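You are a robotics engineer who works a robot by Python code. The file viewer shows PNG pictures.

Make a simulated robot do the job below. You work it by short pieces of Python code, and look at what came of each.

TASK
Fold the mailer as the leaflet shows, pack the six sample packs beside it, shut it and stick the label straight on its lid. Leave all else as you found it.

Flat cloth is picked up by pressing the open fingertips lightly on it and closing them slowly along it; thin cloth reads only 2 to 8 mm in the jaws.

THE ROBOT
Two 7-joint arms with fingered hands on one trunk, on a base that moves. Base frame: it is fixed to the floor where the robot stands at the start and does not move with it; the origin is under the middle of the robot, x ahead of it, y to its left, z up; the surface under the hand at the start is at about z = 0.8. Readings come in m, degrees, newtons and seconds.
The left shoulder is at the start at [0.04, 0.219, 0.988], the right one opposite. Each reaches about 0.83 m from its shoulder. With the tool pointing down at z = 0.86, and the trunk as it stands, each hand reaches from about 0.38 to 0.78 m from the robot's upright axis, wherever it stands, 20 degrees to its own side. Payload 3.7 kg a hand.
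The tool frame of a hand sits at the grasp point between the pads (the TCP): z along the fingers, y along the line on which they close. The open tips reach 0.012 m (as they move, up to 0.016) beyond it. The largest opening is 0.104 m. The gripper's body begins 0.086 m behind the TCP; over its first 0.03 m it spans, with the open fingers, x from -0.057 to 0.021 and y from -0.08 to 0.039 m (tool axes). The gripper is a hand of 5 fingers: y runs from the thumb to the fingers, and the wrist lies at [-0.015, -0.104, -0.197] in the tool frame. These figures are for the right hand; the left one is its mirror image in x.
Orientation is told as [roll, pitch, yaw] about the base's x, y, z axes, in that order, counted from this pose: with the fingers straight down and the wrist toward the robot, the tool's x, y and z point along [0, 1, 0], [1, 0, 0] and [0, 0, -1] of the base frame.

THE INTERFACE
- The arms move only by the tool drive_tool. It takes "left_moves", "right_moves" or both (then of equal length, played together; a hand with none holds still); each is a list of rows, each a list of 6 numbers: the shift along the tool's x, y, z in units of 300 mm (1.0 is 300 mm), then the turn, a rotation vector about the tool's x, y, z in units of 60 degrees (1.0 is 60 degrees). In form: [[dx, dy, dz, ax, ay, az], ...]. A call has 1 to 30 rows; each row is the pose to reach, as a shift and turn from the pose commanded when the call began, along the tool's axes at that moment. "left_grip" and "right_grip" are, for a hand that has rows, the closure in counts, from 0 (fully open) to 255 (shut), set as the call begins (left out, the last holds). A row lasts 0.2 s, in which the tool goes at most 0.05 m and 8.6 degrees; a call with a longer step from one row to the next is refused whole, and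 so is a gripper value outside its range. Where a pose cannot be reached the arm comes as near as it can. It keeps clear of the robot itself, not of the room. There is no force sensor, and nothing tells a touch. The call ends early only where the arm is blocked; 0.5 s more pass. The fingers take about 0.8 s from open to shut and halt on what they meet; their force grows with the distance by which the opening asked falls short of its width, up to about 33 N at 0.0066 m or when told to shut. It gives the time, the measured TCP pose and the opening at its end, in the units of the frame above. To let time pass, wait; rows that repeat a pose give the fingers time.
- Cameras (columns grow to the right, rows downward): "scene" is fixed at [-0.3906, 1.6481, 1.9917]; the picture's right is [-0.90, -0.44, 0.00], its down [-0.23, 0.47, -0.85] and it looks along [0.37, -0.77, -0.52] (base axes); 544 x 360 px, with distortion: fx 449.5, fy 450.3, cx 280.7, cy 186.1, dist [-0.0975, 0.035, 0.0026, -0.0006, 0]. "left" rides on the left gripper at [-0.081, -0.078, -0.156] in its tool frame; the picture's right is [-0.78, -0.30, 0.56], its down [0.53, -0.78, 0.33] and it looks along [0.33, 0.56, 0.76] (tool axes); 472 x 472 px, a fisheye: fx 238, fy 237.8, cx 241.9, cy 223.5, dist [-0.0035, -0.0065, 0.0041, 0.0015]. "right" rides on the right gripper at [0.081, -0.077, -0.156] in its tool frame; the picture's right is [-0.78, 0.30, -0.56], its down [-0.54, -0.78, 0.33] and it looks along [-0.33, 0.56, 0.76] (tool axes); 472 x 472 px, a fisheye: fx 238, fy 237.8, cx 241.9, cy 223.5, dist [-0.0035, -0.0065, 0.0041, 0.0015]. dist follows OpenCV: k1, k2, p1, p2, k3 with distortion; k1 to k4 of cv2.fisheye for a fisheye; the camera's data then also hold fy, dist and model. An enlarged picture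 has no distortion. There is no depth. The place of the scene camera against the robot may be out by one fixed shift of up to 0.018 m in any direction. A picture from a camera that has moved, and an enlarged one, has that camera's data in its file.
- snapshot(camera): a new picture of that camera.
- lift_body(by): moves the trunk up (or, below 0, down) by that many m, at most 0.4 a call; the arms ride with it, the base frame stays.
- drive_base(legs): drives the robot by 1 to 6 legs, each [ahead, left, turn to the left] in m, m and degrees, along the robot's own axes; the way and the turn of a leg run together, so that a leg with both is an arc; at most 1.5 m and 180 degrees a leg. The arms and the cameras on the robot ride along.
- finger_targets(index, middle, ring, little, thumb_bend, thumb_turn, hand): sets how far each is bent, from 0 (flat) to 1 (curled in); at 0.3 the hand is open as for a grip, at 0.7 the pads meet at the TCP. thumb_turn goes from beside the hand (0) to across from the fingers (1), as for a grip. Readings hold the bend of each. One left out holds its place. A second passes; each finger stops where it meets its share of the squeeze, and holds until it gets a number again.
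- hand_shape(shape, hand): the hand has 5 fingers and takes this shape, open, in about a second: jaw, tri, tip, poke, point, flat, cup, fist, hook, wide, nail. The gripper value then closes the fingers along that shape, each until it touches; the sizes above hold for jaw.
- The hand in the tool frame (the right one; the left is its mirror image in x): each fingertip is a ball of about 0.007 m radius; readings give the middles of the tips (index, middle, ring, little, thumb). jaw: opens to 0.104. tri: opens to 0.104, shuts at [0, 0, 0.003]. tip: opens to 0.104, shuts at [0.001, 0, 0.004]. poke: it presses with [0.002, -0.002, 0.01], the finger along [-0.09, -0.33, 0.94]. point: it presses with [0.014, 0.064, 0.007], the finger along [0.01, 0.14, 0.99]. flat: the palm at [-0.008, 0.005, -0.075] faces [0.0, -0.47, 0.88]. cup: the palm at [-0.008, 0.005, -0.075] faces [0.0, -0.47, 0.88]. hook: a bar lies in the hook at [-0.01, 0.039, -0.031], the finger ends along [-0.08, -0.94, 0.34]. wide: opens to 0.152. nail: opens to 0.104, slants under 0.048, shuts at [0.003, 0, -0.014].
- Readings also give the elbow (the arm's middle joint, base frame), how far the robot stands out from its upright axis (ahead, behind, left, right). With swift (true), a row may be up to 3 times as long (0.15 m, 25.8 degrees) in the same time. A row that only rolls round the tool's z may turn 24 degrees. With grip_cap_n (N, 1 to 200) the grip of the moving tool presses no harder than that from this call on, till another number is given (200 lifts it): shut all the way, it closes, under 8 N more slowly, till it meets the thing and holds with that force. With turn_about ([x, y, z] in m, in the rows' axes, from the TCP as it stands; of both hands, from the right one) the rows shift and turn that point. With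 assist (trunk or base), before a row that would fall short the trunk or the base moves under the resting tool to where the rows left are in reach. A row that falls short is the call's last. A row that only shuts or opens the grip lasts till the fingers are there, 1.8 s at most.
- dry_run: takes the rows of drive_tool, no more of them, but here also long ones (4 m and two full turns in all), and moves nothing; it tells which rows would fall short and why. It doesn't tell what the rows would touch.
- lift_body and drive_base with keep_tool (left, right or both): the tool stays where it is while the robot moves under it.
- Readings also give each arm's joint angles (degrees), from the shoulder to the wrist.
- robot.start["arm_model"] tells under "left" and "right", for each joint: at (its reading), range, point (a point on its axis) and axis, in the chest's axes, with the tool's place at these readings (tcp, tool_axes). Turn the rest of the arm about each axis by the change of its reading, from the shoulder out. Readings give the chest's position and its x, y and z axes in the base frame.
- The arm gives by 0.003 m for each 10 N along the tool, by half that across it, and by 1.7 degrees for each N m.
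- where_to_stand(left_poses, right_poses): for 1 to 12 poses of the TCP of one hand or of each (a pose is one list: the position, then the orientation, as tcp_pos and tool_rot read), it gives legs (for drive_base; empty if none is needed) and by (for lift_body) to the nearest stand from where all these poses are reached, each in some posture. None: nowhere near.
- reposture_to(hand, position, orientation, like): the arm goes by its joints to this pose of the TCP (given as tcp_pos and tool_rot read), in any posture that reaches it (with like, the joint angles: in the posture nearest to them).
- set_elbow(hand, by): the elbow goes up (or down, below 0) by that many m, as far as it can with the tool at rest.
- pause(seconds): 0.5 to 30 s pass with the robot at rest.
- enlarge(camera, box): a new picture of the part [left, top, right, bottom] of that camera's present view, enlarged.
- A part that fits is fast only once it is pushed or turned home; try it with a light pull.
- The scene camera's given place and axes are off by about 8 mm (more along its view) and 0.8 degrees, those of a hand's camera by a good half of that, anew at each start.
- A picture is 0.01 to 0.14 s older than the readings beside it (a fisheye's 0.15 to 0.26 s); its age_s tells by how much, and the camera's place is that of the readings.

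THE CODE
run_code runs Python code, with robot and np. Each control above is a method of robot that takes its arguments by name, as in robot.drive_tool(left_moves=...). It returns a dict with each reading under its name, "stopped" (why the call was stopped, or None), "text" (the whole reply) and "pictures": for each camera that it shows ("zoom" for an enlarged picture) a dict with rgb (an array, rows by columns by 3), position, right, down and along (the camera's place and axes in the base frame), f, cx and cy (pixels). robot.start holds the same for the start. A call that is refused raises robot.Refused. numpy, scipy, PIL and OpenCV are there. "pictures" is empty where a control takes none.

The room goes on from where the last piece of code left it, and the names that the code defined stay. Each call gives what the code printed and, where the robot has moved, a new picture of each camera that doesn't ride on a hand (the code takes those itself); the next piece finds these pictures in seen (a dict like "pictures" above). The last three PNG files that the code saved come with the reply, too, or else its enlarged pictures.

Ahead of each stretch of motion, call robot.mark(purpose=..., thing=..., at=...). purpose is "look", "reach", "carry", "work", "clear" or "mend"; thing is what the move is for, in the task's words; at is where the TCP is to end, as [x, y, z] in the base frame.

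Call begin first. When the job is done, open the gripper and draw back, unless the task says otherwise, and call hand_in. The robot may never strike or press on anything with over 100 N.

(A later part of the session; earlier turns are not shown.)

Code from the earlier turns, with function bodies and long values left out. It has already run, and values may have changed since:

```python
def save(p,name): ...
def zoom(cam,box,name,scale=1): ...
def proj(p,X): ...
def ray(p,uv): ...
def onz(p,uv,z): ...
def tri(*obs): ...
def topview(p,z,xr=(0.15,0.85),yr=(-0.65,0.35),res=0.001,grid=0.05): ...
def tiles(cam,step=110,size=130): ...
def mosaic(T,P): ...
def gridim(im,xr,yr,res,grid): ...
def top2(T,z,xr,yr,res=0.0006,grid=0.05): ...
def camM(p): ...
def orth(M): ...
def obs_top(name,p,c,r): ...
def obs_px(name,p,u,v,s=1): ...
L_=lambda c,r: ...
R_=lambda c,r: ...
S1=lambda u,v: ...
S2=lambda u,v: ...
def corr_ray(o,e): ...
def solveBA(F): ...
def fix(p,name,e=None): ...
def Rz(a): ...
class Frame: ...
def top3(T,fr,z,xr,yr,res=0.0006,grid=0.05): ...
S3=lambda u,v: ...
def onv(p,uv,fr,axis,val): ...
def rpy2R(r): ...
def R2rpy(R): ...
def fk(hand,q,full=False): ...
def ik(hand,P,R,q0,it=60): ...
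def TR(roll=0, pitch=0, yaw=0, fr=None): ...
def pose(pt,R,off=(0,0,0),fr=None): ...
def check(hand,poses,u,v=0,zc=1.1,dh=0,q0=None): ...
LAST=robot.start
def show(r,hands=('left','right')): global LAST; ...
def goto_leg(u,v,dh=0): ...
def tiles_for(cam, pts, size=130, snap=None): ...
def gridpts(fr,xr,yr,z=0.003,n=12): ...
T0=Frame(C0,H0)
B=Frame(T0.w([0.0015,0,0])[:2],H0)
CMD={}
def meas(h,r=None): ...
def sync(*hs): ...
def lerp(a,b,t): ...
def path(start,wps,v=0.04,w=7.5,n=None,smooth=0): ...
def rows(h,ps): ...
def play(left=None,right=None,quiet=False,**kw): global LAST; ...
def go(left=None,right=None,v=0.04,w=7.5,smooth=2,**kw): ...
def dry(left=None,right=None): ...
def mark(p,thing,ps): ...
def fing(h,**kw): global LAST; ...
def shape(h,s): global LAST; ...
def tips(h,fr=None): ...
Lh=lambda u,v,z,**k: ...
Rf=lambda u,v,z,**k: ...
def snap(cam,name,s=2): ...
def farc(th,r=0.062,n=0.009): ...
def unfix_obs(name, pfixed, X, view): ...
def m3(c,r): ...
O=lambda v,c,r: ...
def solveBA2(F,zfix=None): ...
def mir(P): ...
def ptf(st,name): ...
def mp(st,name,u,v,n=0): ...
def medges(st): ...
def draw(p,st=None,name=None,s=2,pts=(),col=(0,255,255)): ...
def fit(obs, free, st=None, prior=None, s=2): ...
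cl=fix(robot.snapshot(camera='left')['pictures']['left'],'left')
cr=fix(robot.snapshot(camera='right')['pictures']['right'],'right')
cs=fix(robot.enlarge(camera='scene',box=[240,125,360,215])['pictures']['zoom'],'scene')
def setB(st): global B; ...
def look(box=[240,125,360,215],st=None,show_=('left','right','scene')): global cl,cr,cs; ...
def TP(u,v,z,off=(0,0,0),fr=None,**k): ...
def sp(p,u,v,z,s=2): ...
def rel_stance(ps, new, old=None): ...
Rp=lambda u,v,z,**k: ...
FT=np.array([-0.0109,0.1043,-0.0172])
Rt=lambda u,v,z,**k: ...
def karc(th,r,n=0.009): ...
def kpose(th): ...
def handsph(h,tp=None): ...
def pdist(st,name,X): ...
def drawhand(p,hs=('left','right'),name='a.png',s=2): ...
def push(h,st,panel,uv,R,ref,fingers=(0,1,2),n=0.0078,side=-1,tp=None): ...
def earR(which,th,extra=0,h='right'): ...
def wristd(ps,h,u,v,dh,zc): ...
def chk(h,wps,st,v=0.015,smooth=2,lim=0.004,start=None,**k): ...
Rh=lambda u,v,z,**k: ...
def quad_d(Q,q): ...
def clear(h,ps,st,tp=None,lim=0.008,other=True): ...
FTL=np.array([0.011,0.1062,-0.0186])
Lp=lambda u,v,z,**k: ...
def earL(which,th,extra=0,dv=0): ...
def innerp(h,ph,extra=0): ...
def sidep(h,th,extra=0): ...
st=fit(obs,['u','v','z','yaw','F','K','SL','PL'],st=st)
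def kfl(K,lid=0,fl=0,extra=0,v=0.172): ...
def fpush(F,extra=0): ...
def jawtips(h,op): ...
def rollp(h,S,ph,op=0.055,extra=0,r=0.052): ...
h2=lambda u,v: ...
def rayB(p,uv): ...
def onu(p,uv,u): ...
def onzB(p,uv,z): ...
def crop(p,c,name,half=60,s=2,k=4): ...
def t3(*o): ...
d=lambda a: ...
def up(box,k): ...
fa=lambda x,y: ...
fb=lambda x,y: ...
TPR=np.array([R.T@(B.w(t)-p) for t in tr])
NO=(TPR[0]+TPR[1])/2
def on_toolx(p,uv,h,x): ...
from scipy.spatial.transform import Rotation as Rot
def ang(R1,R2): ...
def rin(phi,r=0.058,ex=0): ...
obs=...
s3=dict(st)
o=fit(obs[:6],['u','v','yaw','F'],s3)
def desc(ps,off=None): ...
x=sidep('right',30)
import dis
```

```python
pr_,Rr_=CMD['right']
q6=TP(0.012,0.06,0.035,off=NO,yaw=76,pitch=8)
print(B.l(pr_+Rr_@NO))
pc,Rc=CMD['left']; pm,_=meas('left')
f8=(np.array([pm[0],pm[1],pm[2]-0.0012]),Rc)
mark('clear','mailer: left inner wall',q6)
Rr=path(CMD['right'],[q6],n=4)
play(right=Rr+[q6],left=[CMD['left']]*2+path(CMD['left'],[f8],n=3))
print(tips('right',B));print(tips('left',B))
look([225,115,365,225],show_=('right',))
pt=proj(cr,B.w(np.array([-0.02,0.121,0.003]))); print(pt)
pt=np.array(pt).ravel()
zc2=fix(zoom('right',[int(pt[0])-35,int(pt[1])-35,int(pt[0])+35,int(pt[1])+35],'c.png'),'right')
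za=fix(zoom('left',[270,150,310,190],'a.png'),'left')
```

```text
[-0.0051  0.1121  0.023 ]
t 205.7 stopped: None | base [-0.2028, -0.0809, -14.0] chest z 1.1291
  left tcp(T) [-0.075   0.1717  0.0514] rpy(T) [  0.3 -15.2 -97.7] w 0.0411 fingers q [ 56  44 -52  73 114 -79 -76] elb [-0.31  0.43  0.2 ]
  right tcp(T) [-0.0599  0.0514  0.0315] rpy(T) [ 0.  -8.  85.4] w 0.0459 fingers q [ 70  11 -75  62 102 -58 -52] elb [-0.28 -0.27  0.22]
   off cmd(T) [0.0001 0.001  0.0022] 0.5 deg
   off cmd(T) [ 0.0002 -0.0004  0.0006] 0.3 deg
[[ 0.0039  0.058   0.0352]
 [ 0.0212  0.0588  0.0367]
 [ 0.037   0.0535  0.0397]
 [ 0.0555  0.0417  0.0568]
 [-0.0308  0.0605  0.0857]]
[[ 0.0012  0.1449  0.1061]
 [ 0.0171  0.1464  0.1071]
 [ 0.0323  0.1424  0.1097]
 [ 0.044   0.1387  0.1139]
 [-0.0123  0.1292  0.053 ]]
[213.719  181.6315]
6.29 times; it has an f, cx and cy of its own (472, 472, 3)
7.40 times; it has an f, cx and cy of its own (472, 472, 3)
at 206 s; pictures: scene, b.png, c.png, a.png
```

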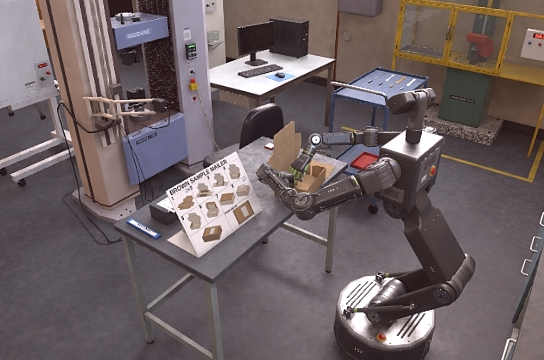

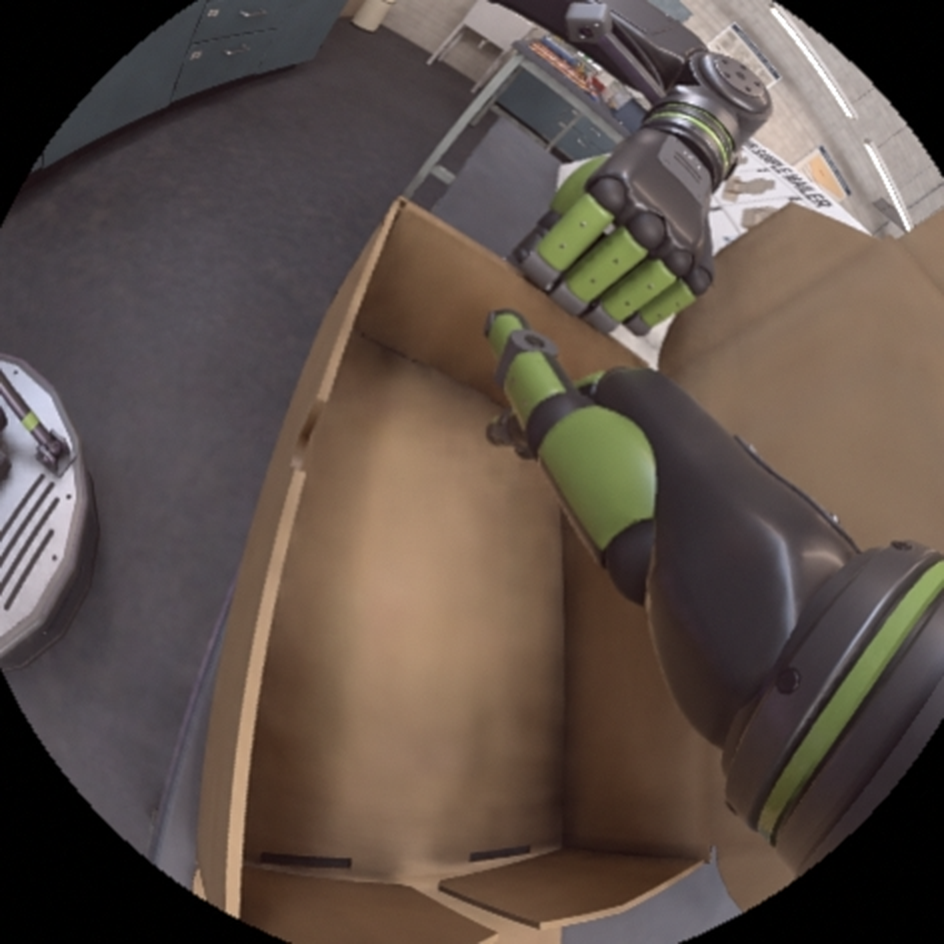

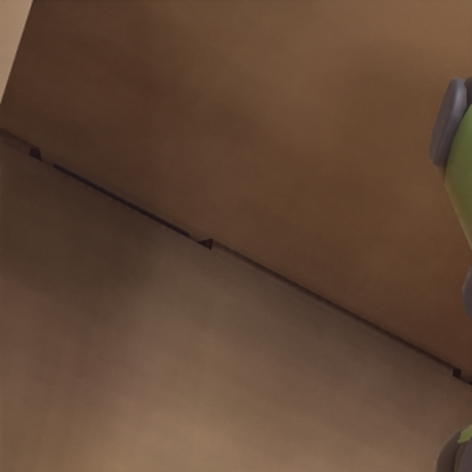

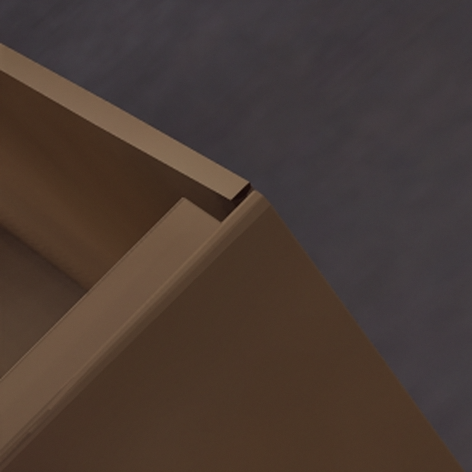

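```python
look([270,130,360,200],show_=('scene',))
obs=[(cr,(262,857),'base',-0.060,-0.122),(cr,(351,863),'base',-0.0265,-0.122),(cr,(471,856),'base',0.0265,-0.122),(cr,(530,849),'base',0.060,-0.122),(cr,(399,203),'F',-0.159,0.1255),(cr,(232,912),'F',-0.159,-0.1255),
 (cr,(708,858),'K',0.1595,-0.1255),(cr,(440,886),'eKR',0.087,-0.2026),(cr,(540,924),'eKR',0.1415,-0.2026),(cr,(412,886),'eFR',-0.087,-0.2026),(cr,(494,936),'eFR',-0.1415,-0.2026),(cr,(563,846),'base',0.082,-0.1255)]
s3=dict(st); s3['z']=0.0025
o=fit(obs,['u','v','yaw','F','K','eKR','eFR','z'],s3)
draw(cr,o,'b.png'); draw(cs,o,'c.png')
```

```text
{'u': '-0.0556+-0.0008', 'v': '0.0480+-0.0004', 'yaw': '7.0+-0.2', 'F': '87.3+-0.7', 'K': '86.5+-0.6', 'eKR': '84.3+-0.7', 'eFR': '84.2+-0.7', 'z': '-0.0012+-0.0008'}
res mm [3.7 3.2 1.6 1.6 2.1 9.3 0.5 0.7 0.6 0.5 0.5 0.4]
at 206 s; pictures: b.png, c.png
```

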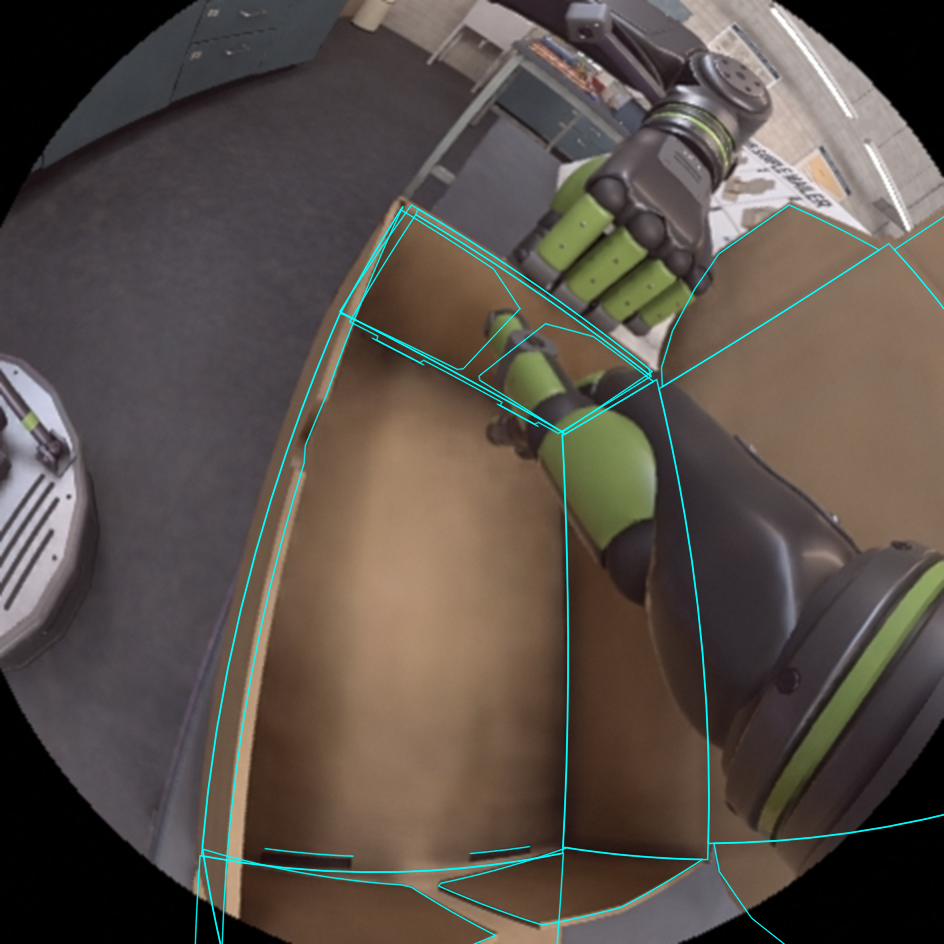

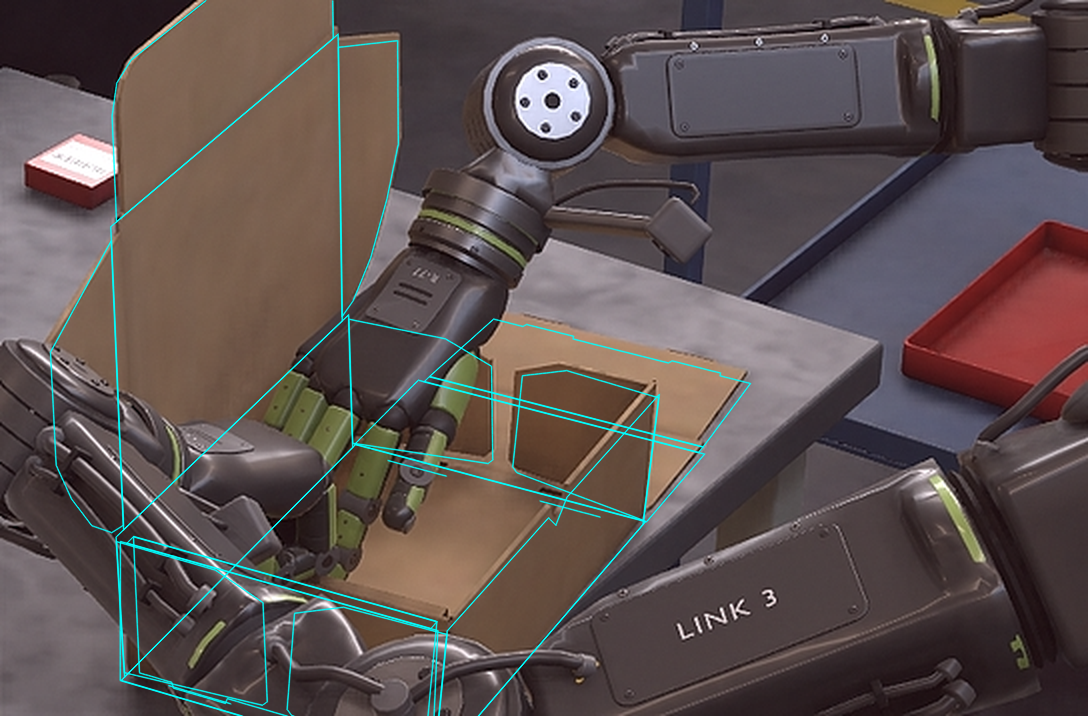

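```python
look([270,130,360,200],show_=('left',))
obs2=obs[:5]+[obs[6],obs[11]]+[(cs,(748,371),'IR',-0.0755,-0.289),(cs,(500,313),'IR',0.0755,-0.289),(cs,(655,384),'F',-0.159,-0.1255),(cs,(645,517),'base',-0.082,-0.129),(cs,(447,612),'F',-0.159,0.1255)]
s3=dict(st); s3['z']=0.002
o=fit(obs2,['u','v','yaw','F','K'],s3)
draw(cl,o,'a.png')
print(LAST['right_bend'],LAST['left_bend'])
```

```text
{'u': '-0.0587+-0.0007', 'v': '0.0461+-0.0004', 'yaw': '7.8+-0.2', 'F': '90.9+-0.8', 'K': '87.8+-1.5'}
res mm [0.6 0.5 0.4 0.6 2.6 2.1 1.7 2.9 4.  0.2 3.1 4.6]
[0.32, 0.3, 0.3, 0.32, 0.33, 0.17] [1.0, 1.0, 1.0, 1.0, 0.75, 0.9]
at 206 s; pictures: a.png
```

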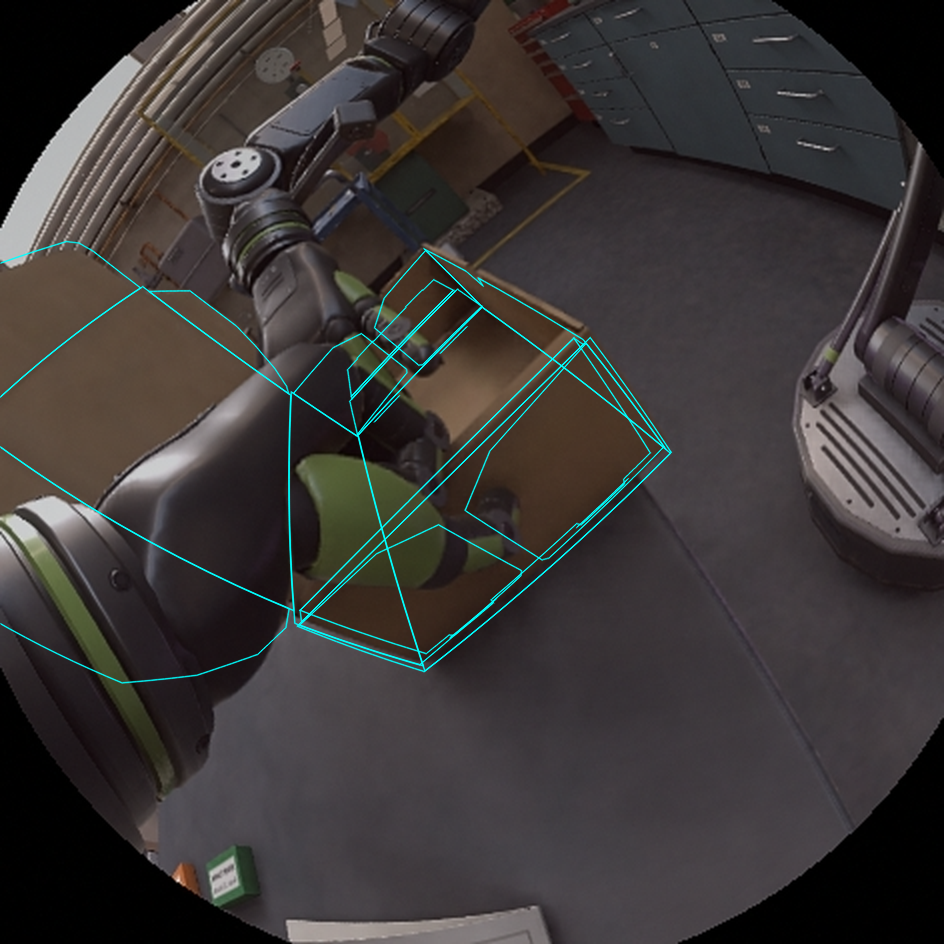

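```python
st.update(u=o['u'],v=o['v'],yaw=o['yaw'],F=90,K=87.5,eKR=84,eFR=84); setB(st)
MID=TPR[1]
e0=TP(0.012,0.0,0.075,off=MID,yaw=78,pitch=5)
e1=TP(0.004,-0.085,0.108,off=MID,yaw=80,pitch=3)
e2=TP(0.0,-0.150,0.10,off=MID,yaw=82,pitch=3)
e3=TP(0.0,-0.156,0.05,off=MID,yaw=84,pitch=5)
e4=TP(0.0,-0.122,0.046,off=MID,yaw=85,pitch=5)
e5=TP(0.012,-0.160,0.035,off=MID,yaw=80,pitch=0)
e6=TP(0.018,-0.168,0.014,off=MID,yaw=76,pitch=-4)
e7=TP(0.018,-0.168,0.0055,off=MID,yaw=76,pitch=-4)
piv=B.w(np.array([0.012,0.123,0]))
def rot_about(ps,c,deg):
    Rz_=Rot.from_euler('z',deg,degrees=True).as_matrix(); return (c+Rz_@(ps[0]-c),Rz_@ps[1])
DR=[rot_about(e7,piv,a_) for a_ in (-3.5,-7,-10.5,-14)]
dry(right=[e0,e1,e2,e3,e4,e5,e6,e7]+DR)
print(chk('right',[e0,e1,e2,e3],st))
for ps in DR: print(T0.l(ps[0]+ps[1]@MID))
```

```text
every row is in reach
right fingertips at the last pose, as now bent (base frame): [[0.26, -0.295, 0.811], [0.277, -0.3, 0.811], [0.291, -0.309, 0.815], [0.308, -0.32, 0.833], [0.232, -0.275, 0.862]]
None
[-0.0358 -0.1201  0.0055]
[-0.0535 -0.1213  0.0055]
[-0.0713 -0.1213  0.0055]
[-0.089  -0.1203  0.0055]
at 206 s; pictures: scene
```

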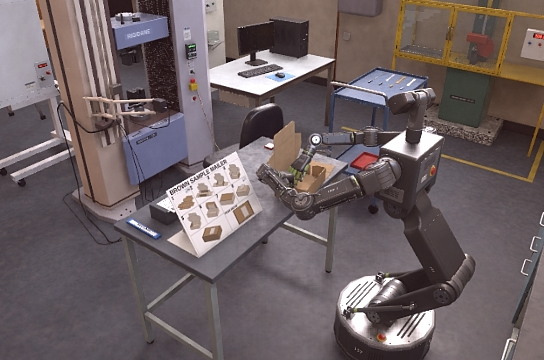

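```python
mark('work','mailer: right ears',e4)
go(right=[e0,e1,e2,e3],v=0.04,smooth=1)
go(right=[e4],v=0.015,quiet=True)
mark('mend','mailer: turn back',DR[-1])
go(right=[e5,e6,e7],v=0.02,smooth=0)
go(right=DR,v=0.012,smooth=0)
print(tips('right',T0))
look([250,125,370,215])
```

```text
t 207.8 stopped: None | base [-0.2027, -0.0808, -13.9] chest z 1.1279
  right tcp(T) [-0.0444 -0.1682  0.0527] rpy(T) [-0.1 -5.  91.6] w 0.0454 fingers q [ 72  29 -69  55 111 -80 -78] elb [-0.32 -0.36  0.25]
   off cmd(T) [ 0.0019 -0.0001  0.0024] 0.2 deg
t 210.3 stopped: None | base [-0.2027, -0.0808, -13.9] chest z 1.1315
  right tcp(T) [-0.036  -0.1762  0.0173] rpy(T) [-0.1  4.2 83.7] w 0.0461 fingers q [ 72  28 -74  56 103 -73 -68] elb [-0.31 -0.36  0.25]
   off cmd(T) [-0.001  -0.0013  0.0022] 0.2 deg
t 212.2 stopped: None | base [-0.2027, -0.0808, -13.9] chest z 1.1261
  right tcp(T) [-0.1197 -0.1714  0.0172] rpy(T) [-0.3  4.1 69.5] w 0.0456 fingers q [ 69  46 -78  92  94 -58 -36] elb [-0.37 -0.43  0.24]
   off cmd(T) [-0.0005  0.0002  0.0021] 0.4 deg
[[-0.1055 -0.1169  0.0092]
 [-0.0888 -0.1211  0.0096]
 [-0.0727 -0.125   0.0132]
 [-0.0556 -0.1345  0.0322]
 [-0.1364 -0.102   0.0598]]
at 212 s; pictures: scene, a.png, b.png, c.png
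```

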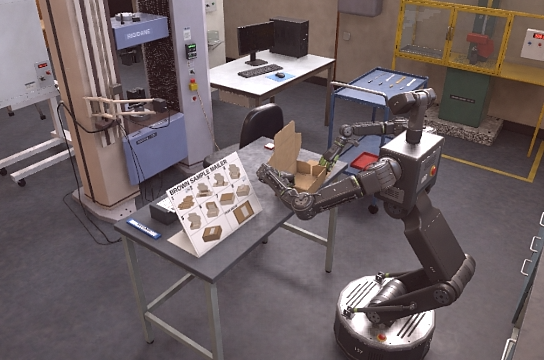

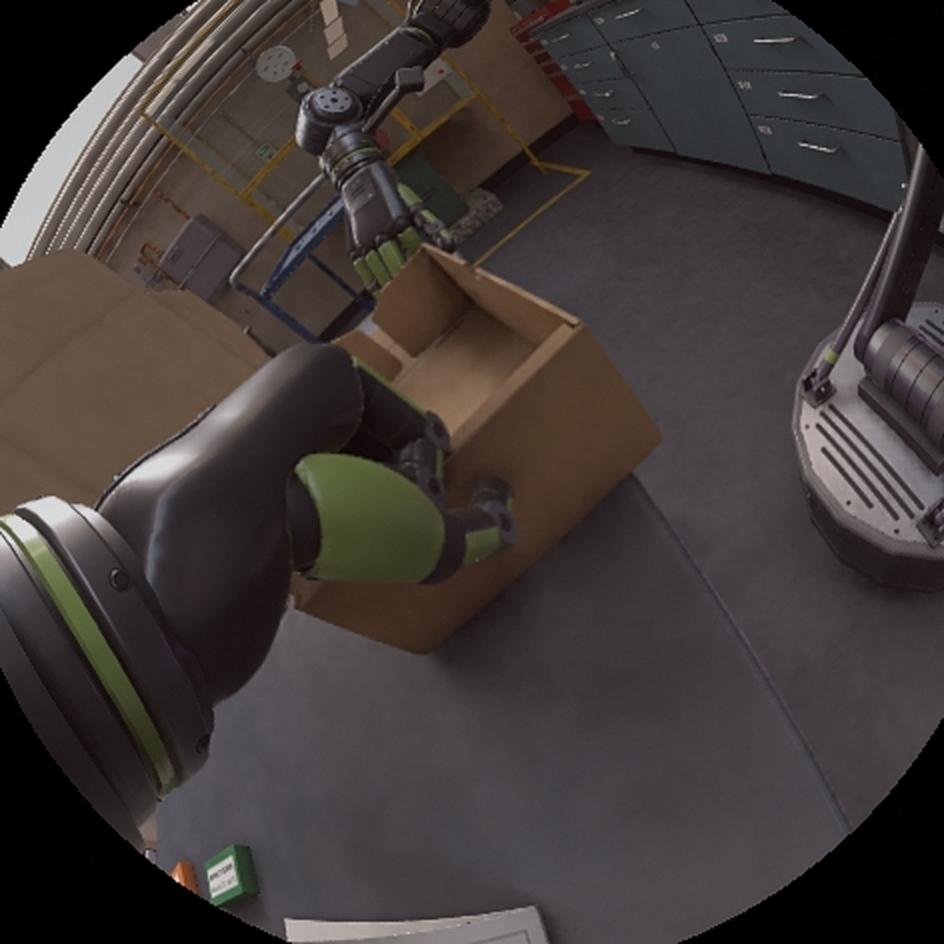

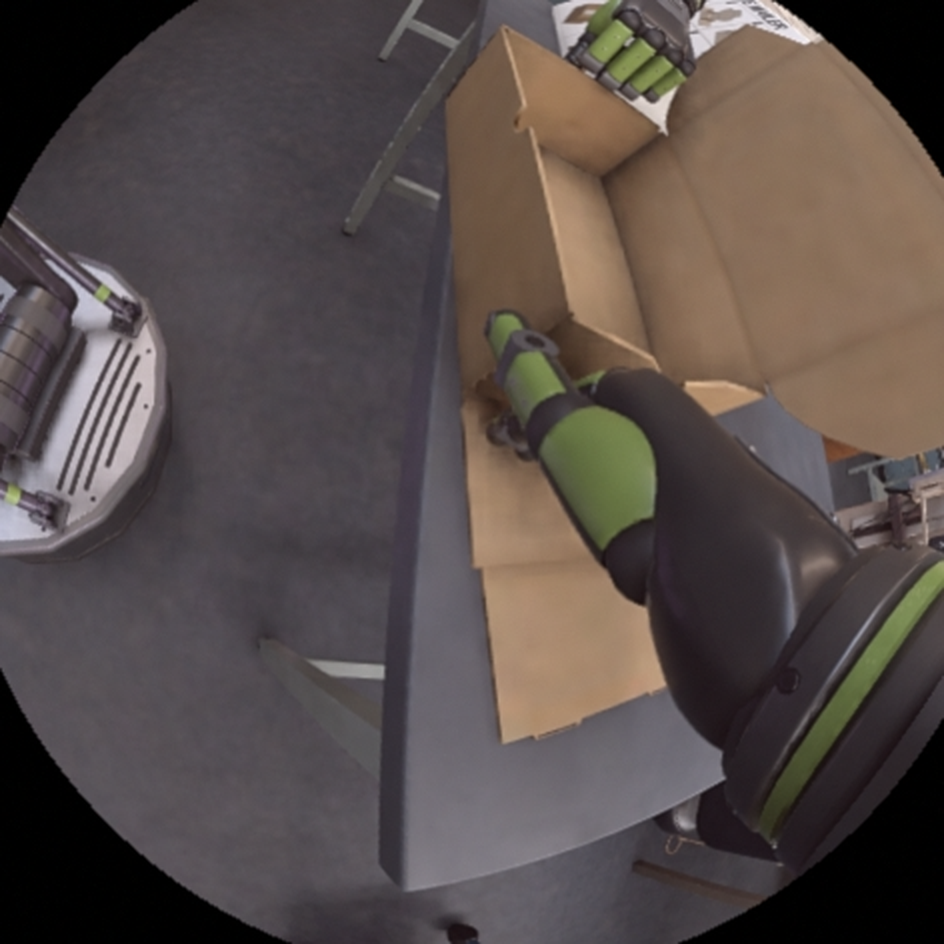

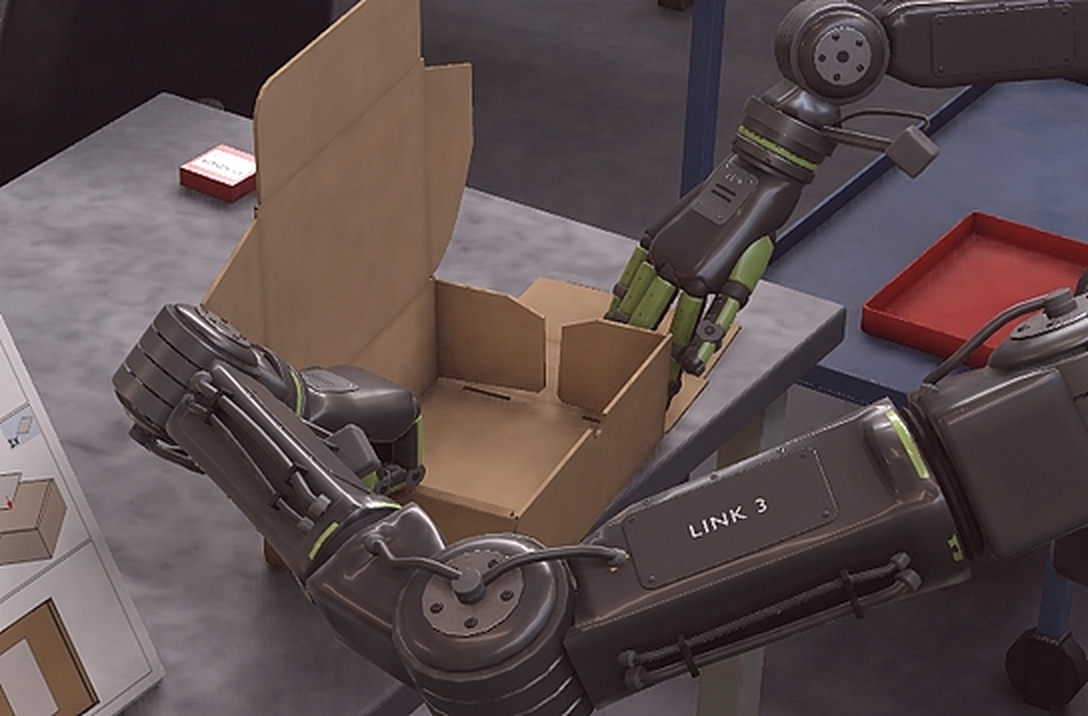

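```python
obs2=[(cr,(503,743),'IR',-0.0755,-0.289),(cr,(474,568),'SR',-0.0825,-0.207),(cr,(461,404),'base',-0.082,-0.129),(cr,(570,314),'F',-0.159,-0.1255),(cr,(504,30),'F',-0.159,0.1255),(cr,(766,389),'K',0.1595,-0.1255),
(cl,(662,439),'base',-0.082,0.129),(cl,(425,655),'base',0.082,0.129),(cl,(425,246),'F',-0.159,-0.1255),(cs,(541,279),'IR',0.0755,-0.289),(cs,(670,335),'F',-0.159,-0.1255)]
s3=dict(st); s3['z']=0.002
o=fit(obs2,['u','v','yaw','F','K'],s3)
st.update(u=o['u'],v=o['v'],yaw=o['yaw']); setB(st)
print(tips('right',B))
MID=np.array([-0.011,0.059,0.004])
piv=B.w(np.array([0.0,0.125,0]))
turn=-6-st['yaw']; print(turn)
e5=TP(-0.03,-0.170,0.018,off=MID,yaw=68,pitch=0)
e6=TP(0.022,-0.172,0.016,off=MID,yaw=74,pitch=5)
e7=TP(0.022,-0.172,0.002,off=MID,yaw=74,pitch=5)
DR=[rot_about(e7,piv,turn*a_) for a_ in (0.25,0.5,0.75,1)]
pc,Rc=CMD['left']
h0=(pc+np.array([0,0,0.05])+B.R@np.array([0,0.003,0]),Rc)
h1=rot_about(Lh(0.0,0.07,0.125,yaw=-50,pitch=0),piv,turn)
h2=rot_about(Lh(0.02,0.04,0.11,yaw=-10,pitch=-8),piv,turn)
h3=rot_about(Lh(0.025,0.04,0.03,yaw=-10,pitch=-8),piv,turn)
dry(left=[h0,h1,h2,h3])
for ps in (h1,h2,h3): print(B.l(ps[0]),T0.l(ps[0]))
```

```text
{'u': '-0.0584+-0.0005', 'v': '0.0388+-0.0004', 'yaw': '8.4+-0.1', 'F': '91.0+-0.5', 'K': '90.9+-1.8'}
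res mm [0.9 0.7 3.  2.4 3.2 1.5 0.3 0.5 2.4 2.  2.2]
[[-0.0694 -0.1472  0.0092]
 [-0.0535 -0.1537  0.0096]
 [-0.0381 -0.16    0.0132]
 [-0.0226 -0.1718  0.0322]
 [-0.0978 -0.1278  0.0598]]
-14.404431697883338
every row is in reach
left fingertips at the last pose, as now bent (base frame): [[0.277, -0.102, 0.903], [0.28, -0.087, 0.904], [0.287, -0.073, 0.908], [0.294, -0.062, 0.912], [0.274, -0.11, 0.848]]
[-0.0488  0.12    0.1287] [-0.1241  0.1504  0.1287]
[-0.0587  0.0517  0.1218] [-0.124   0.0813  0.1218]
[-0.0539  0.0504  0.0418] [-0.119   0.0808  0.0418]
at 212 s; pictures: scene
```

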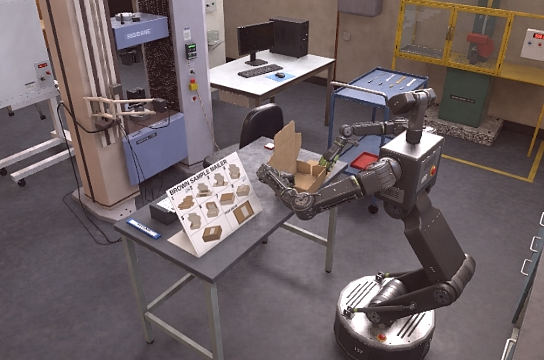

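```python
mark('mend','mailer: turn back',DR[-1])
Lr=path(CMD['left'],[h0,h1,h2],v=0.035,w=7.8,smooth=1); n=len(Lr)
Rr=path(CMD['right'],[e5,e6],n=max(3,n-3),smooth=1)+path(e6,[e7],n=3)
print(n,len(Rr))
play(left=Lr,right=Rr)
fing('left',index=0.3,middle=0.3,ring=0.3,little=0.3,thumb_bend=0.33,thumb_turn=0.17)
print(tips('right',B))
go(right=DR,v=0.012,smooth=0)
print(tips('right',T0))
look([250,125,370,215])
```

```text
12 12
t 215.8 stopped: None | base [-0.2027, -0.0808, -13.9] chest z 1.1312
  left tcp(T) [-0.1258  0.0833  0.1224] rpy(T) [ -0.    8.2 -16.1] w 0.0399 fingers q [ 73  37 -69 115  56 -91  59] elb [-0.27  0.39  0.26]
  right tcp(T) [-0.0286 -0.1863  0.0047] rpy(T) [-0.2 -5.6 82.2] w 0.0456 fingers q [ 68  29 -70  50 112 -71 -78] elb [-0.32 -0.36  0.23]
   off cmd(T) [-0.0018  0.002   0.0006] 0.2 deg
   off cmd(T) [ 0.0016 -0.001   0.0039] 0.7 deg
left bend [0.79, 0.77, 0.77, 0.79, 0.33, 0.46] 
 [[-0.0062  0.0065 -0.0261]
 [ 0.0102  0.0069 -0.0199]
 [ 0.028   0.0044 -0.0246]
 [ 0.0387  0.0026 -0.0366]
 [-0.0742 -0.0515 -0.0224]] None
[[ 0.0074 -0.1697  0.0071]
 [ 0.0265 -0.1702  0.0091]
 [ 0.0402 -0.1778  0.0102]
 [ 0.057  -0.1889  0.0285]
 [-0.0271 -0.1664  0.0561]]
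t 219.2 stopped: None | base [-0.2027, -0.0808, -13.9] chest z 1.1264
  right tcp(T) [-0.1185 -0.1857  0.0055] rpy(T) [-0.4 -5.8 67.7] w 0.0455 fingers q [ 62  51 -75  91 102 -50 -47] elb [-0.4  -0.45  0.23]
   off cmd(T) [-0.0004  0.0002  0.0047] 1.0 deg
[[-0.1019 -0.1305  0.0078]
 [-0.0877 -0.1371  0.0092]
 [-0.0702 -0.141   0.0119]
 [-0.0539 -0.1539  0.0293]
 [-0.1362 -0.1233  0.0575]]
at 219 s; pictures: scene, a.png, b.png, c.png
```

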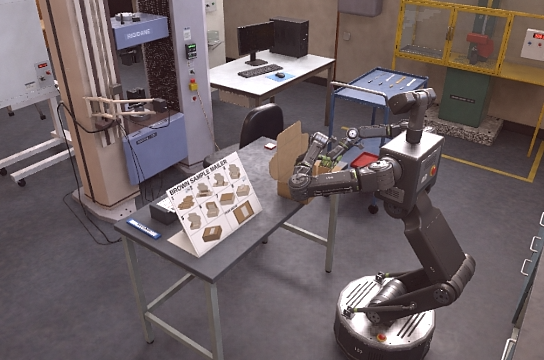

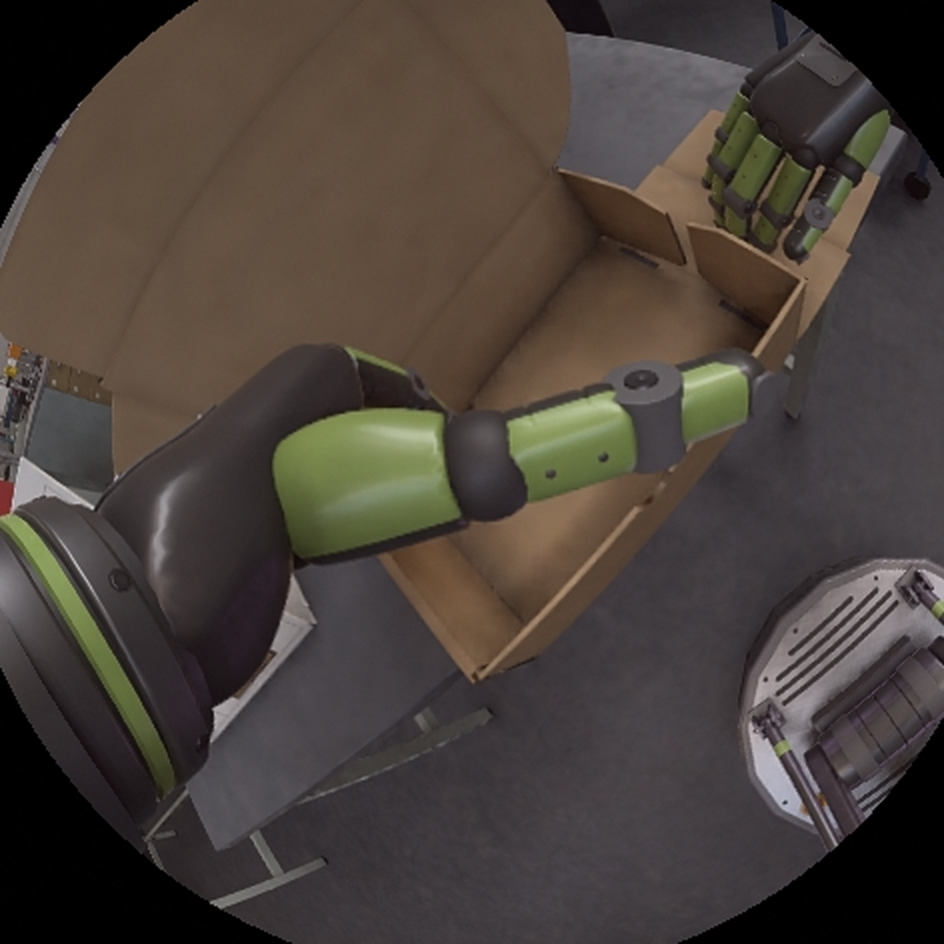

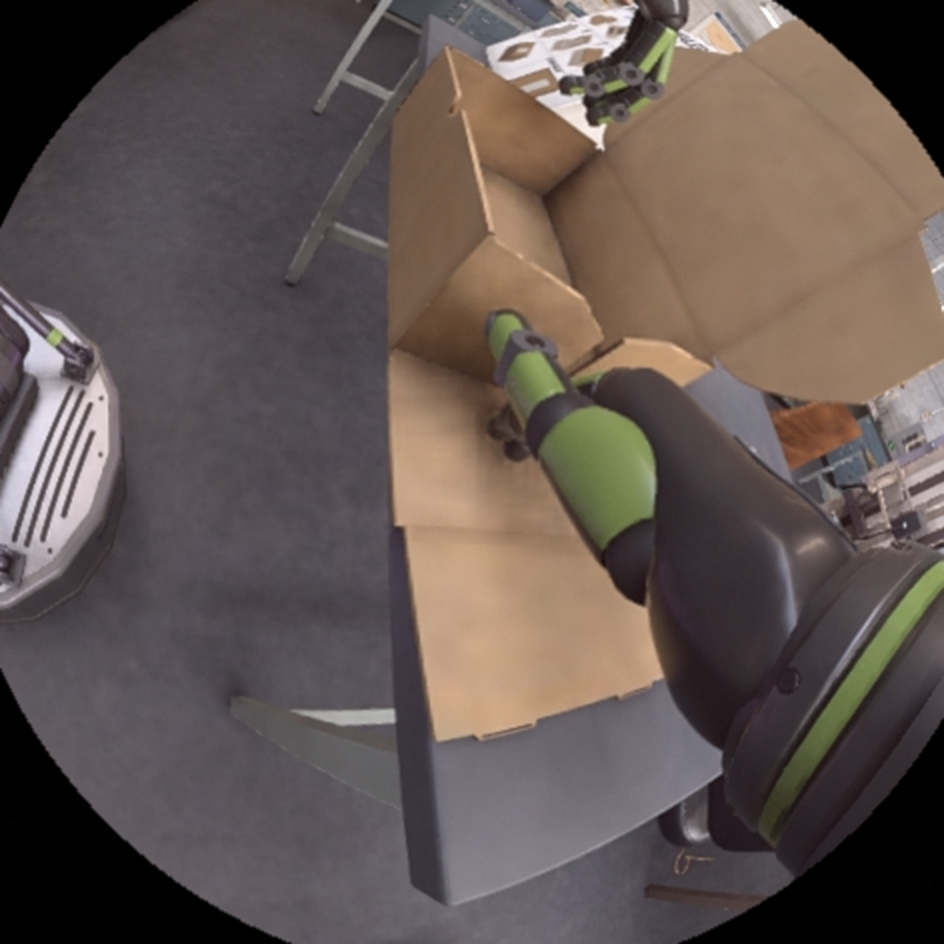

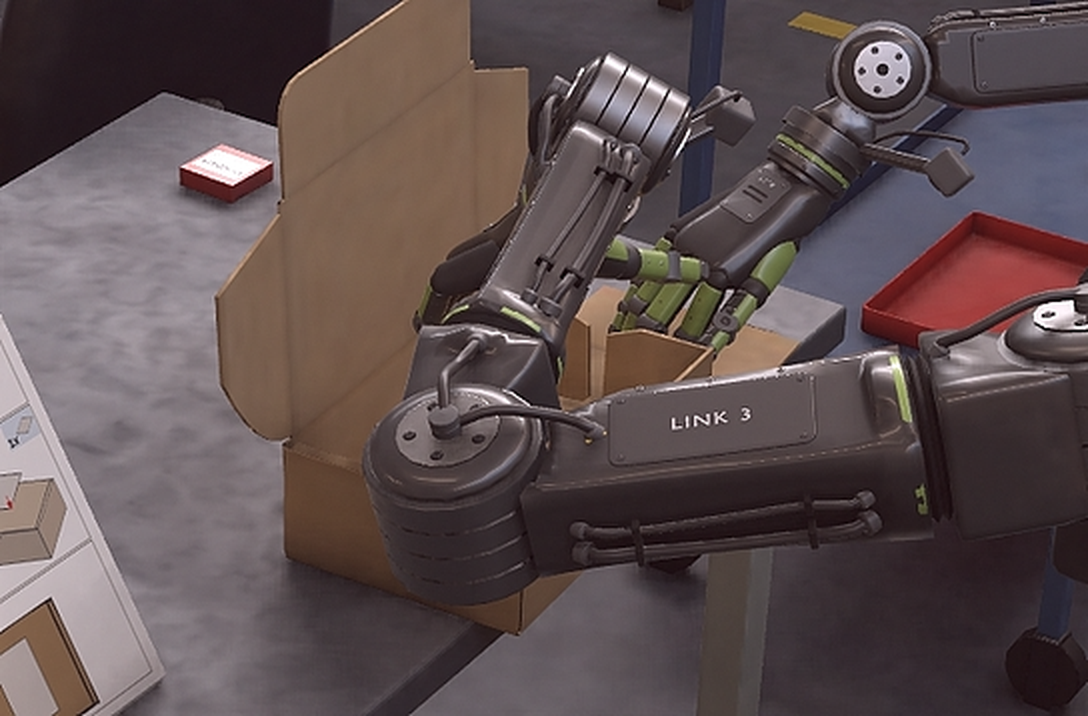

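```python
print(LAST['left_bend'],LAST['left_fingertips'])
obs2=[(cr,(436,741),'IR',-0.0755,-0.289),(cr,(395,526),'SR',-0.0825,-0.207),(cr,(391,349),'base',-0.082,-0.129),(cr,(491,235),'F',-0.159,-0.1255),(cr,(446,48),'F',-0.159,0.1255),(cr,(714,364),'K',0.1595,-0.1255),
(cl,(537,658),'base',-0.082,0.129),(cl,(479,677),'F',-0.159,0.1255),(cl,(804,280),'F',-0.159,-0.1255),(cl,(714,110),'IR',0.0755,-0.289),(cl,(850,254),'SR',-0.0825,-0.207),(cl,(560,170),'K',0.1595,-0.1255),(cs,(287,557),'base',0.082,0.129),(cs,(518,634),'base',-0.082,0.129),
(cl,(684,262),'eKR',0.087,-0.2026),(cl,(689,226),'eFR',-0.1415,-0.2026),(cl,(668,214),'eKR',0.1415,-0.2026)]
s3=dict(st); s3['z']=0.002
o=fit(obs2,['u','v','yaw','F','K','eKR','eFR'],s3)
st.update(u=o['u'],v=o['v'],yaw=o['yaw'],eKR=o['eKR'],eFR=o['eFR']); setB(st)
draw(cl,o,'a.png'); print(tips('right',B))
for v_ in (-0.197,0,0.129): print(v_,T0.l(B.w(np.array([-0.082,v_,0]))))
```

```text
[0.53, 0.3, 0.34, 0.49, 0.33, 0.18] [[-0.0053, 0.0311, 0.0024], [0.0112, 0.0591, 0.004], [0.0273, 0.0551, -0.0001], [0.0436, 0.0383, -0.0145], [-0.1012, -0.0371, -0.055]]
{'u': '-0.0763+-0.0004', 'v': '0.0322+-0.0003', 'yaw': '3.0+-0.1', 'F': '89.1+-0.5', 'K': '87.2+-0.5', 'eKR': '85.2+-0.7', 'eFR': '85.8+-0.9'}
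res mm [1.5 3.  3.6 3.  4.6 4.9 1.1 2.6 1.9 2.4 2.5 1.1 1.3 1.5 4.3 0.6 0.9]
[[-0.0341 -0.1612  0.0078]
 [-0.0203 -0.1685  0.0092]
 [-0.003  -0.1733  0.0119]
 [ 0.0126 -0.187   0.0293]
 [-0.068  -0.1521  0.0575]]
-0.197 [-0.1478 -0.1688  0.    ]
0 [-0.1582  0.0279  0.    ]
0.129 [-0.1649  0.1567  0.    ]
at 219 s; pictures: a.png
```

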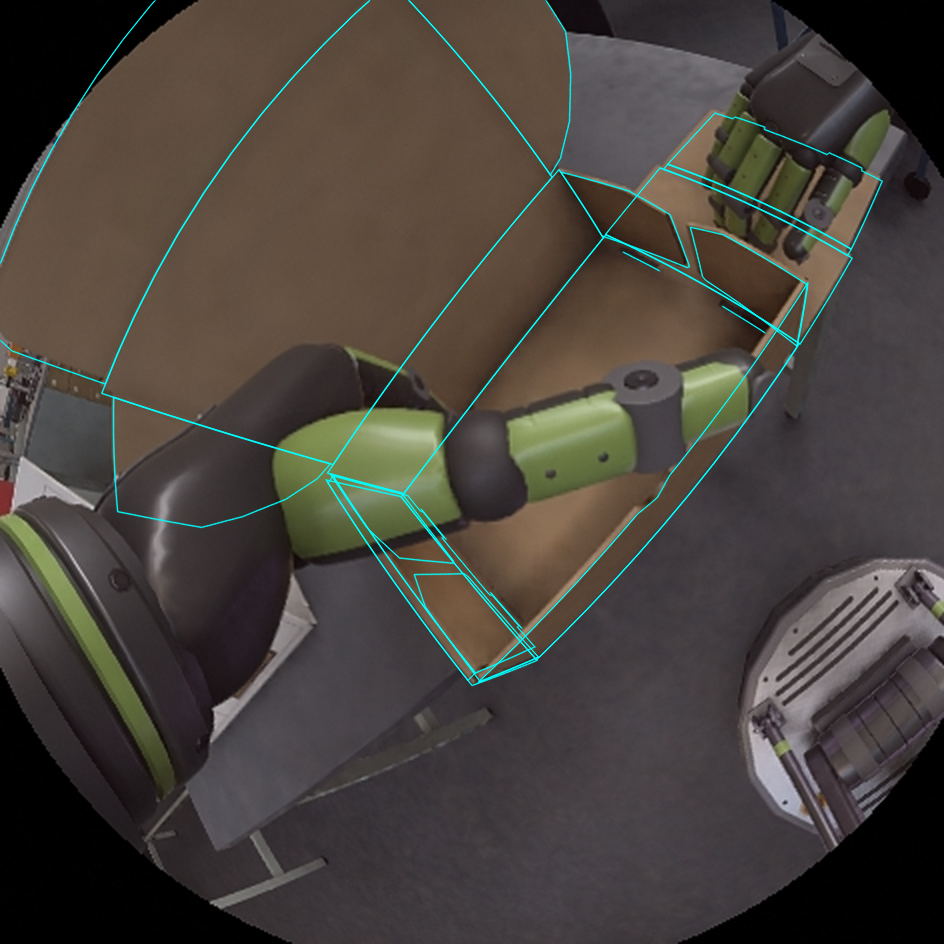

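```python
print(B.l(meas('left')[0]+meas('left')[1]@FTL))
shape('left','flat')
fing('left',index=0.3,middle=0.3,ring=0.3,little=0.3)
pc,Rc=CMD['right']
piv=B.w(np.array([0.0,0.125,0]))
D2=[rot_about((pc,Rc),piv,a_) for a_ in (-2.5,-5)]
mark('mend','mailer: turn back',D2[-1])
go(right=D2,v=0.006,smooth=0)
print(tips('right',T0))
look([250,125,370,215])
```

```text
[0.057  0.0296 0.1245]
left flat bend [0.02, 0.03, 0.05, 0.05, 0.34, 0.09] 0.0 
 [[-0.0107  0.0947 -0.022 ]
 [ 0.0114  0.1014 -0.0158]
 [ 0.032   0.0931 -0.0188]
 [ 0.0537  0.0729 -0.0323]
 [-0.0476  0.053  -0.0463]] None
left bend [0.29, 0.28, 0.3, 0.3, 0.34, 0.17] 
 [[-0.0054  0.0589  0.0029]
 [ 0.0116  0.0617  0.0035]
 [ 0.0284  0.0592  0.0006]
 [ 0.0466  0.0564 -0.0184]
 [-0.0403  0.0569 -0.0471]] None
t 223.1 stopped: None | base [-0.2028, -0.0808, -13.9] chest z 1.1264
  right tcp(T) [-0.1464 -0.1836  0.0042] rpy(T) [-0.2 -5.4 62.8] w 0.045 fingers q [ 61  56 -77 101  95 -44 -34] elb [-0.43 -0.47  0.24]
   off cmd(T) [ 0.0015 -0.002   0.0034] 0.5 deg
[[-0.1245 -0.1272  0.0084]
 [-0.1027 -0.137   0.0087]
 [-0.0943 -0.1431  0.01  ]
 [-0.0801 -0.1571  0.0275]
 [-0.1584 -0.1197  0.056 ]]
at 223 s; pictures: scene, a.png, b.png, c.png
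```

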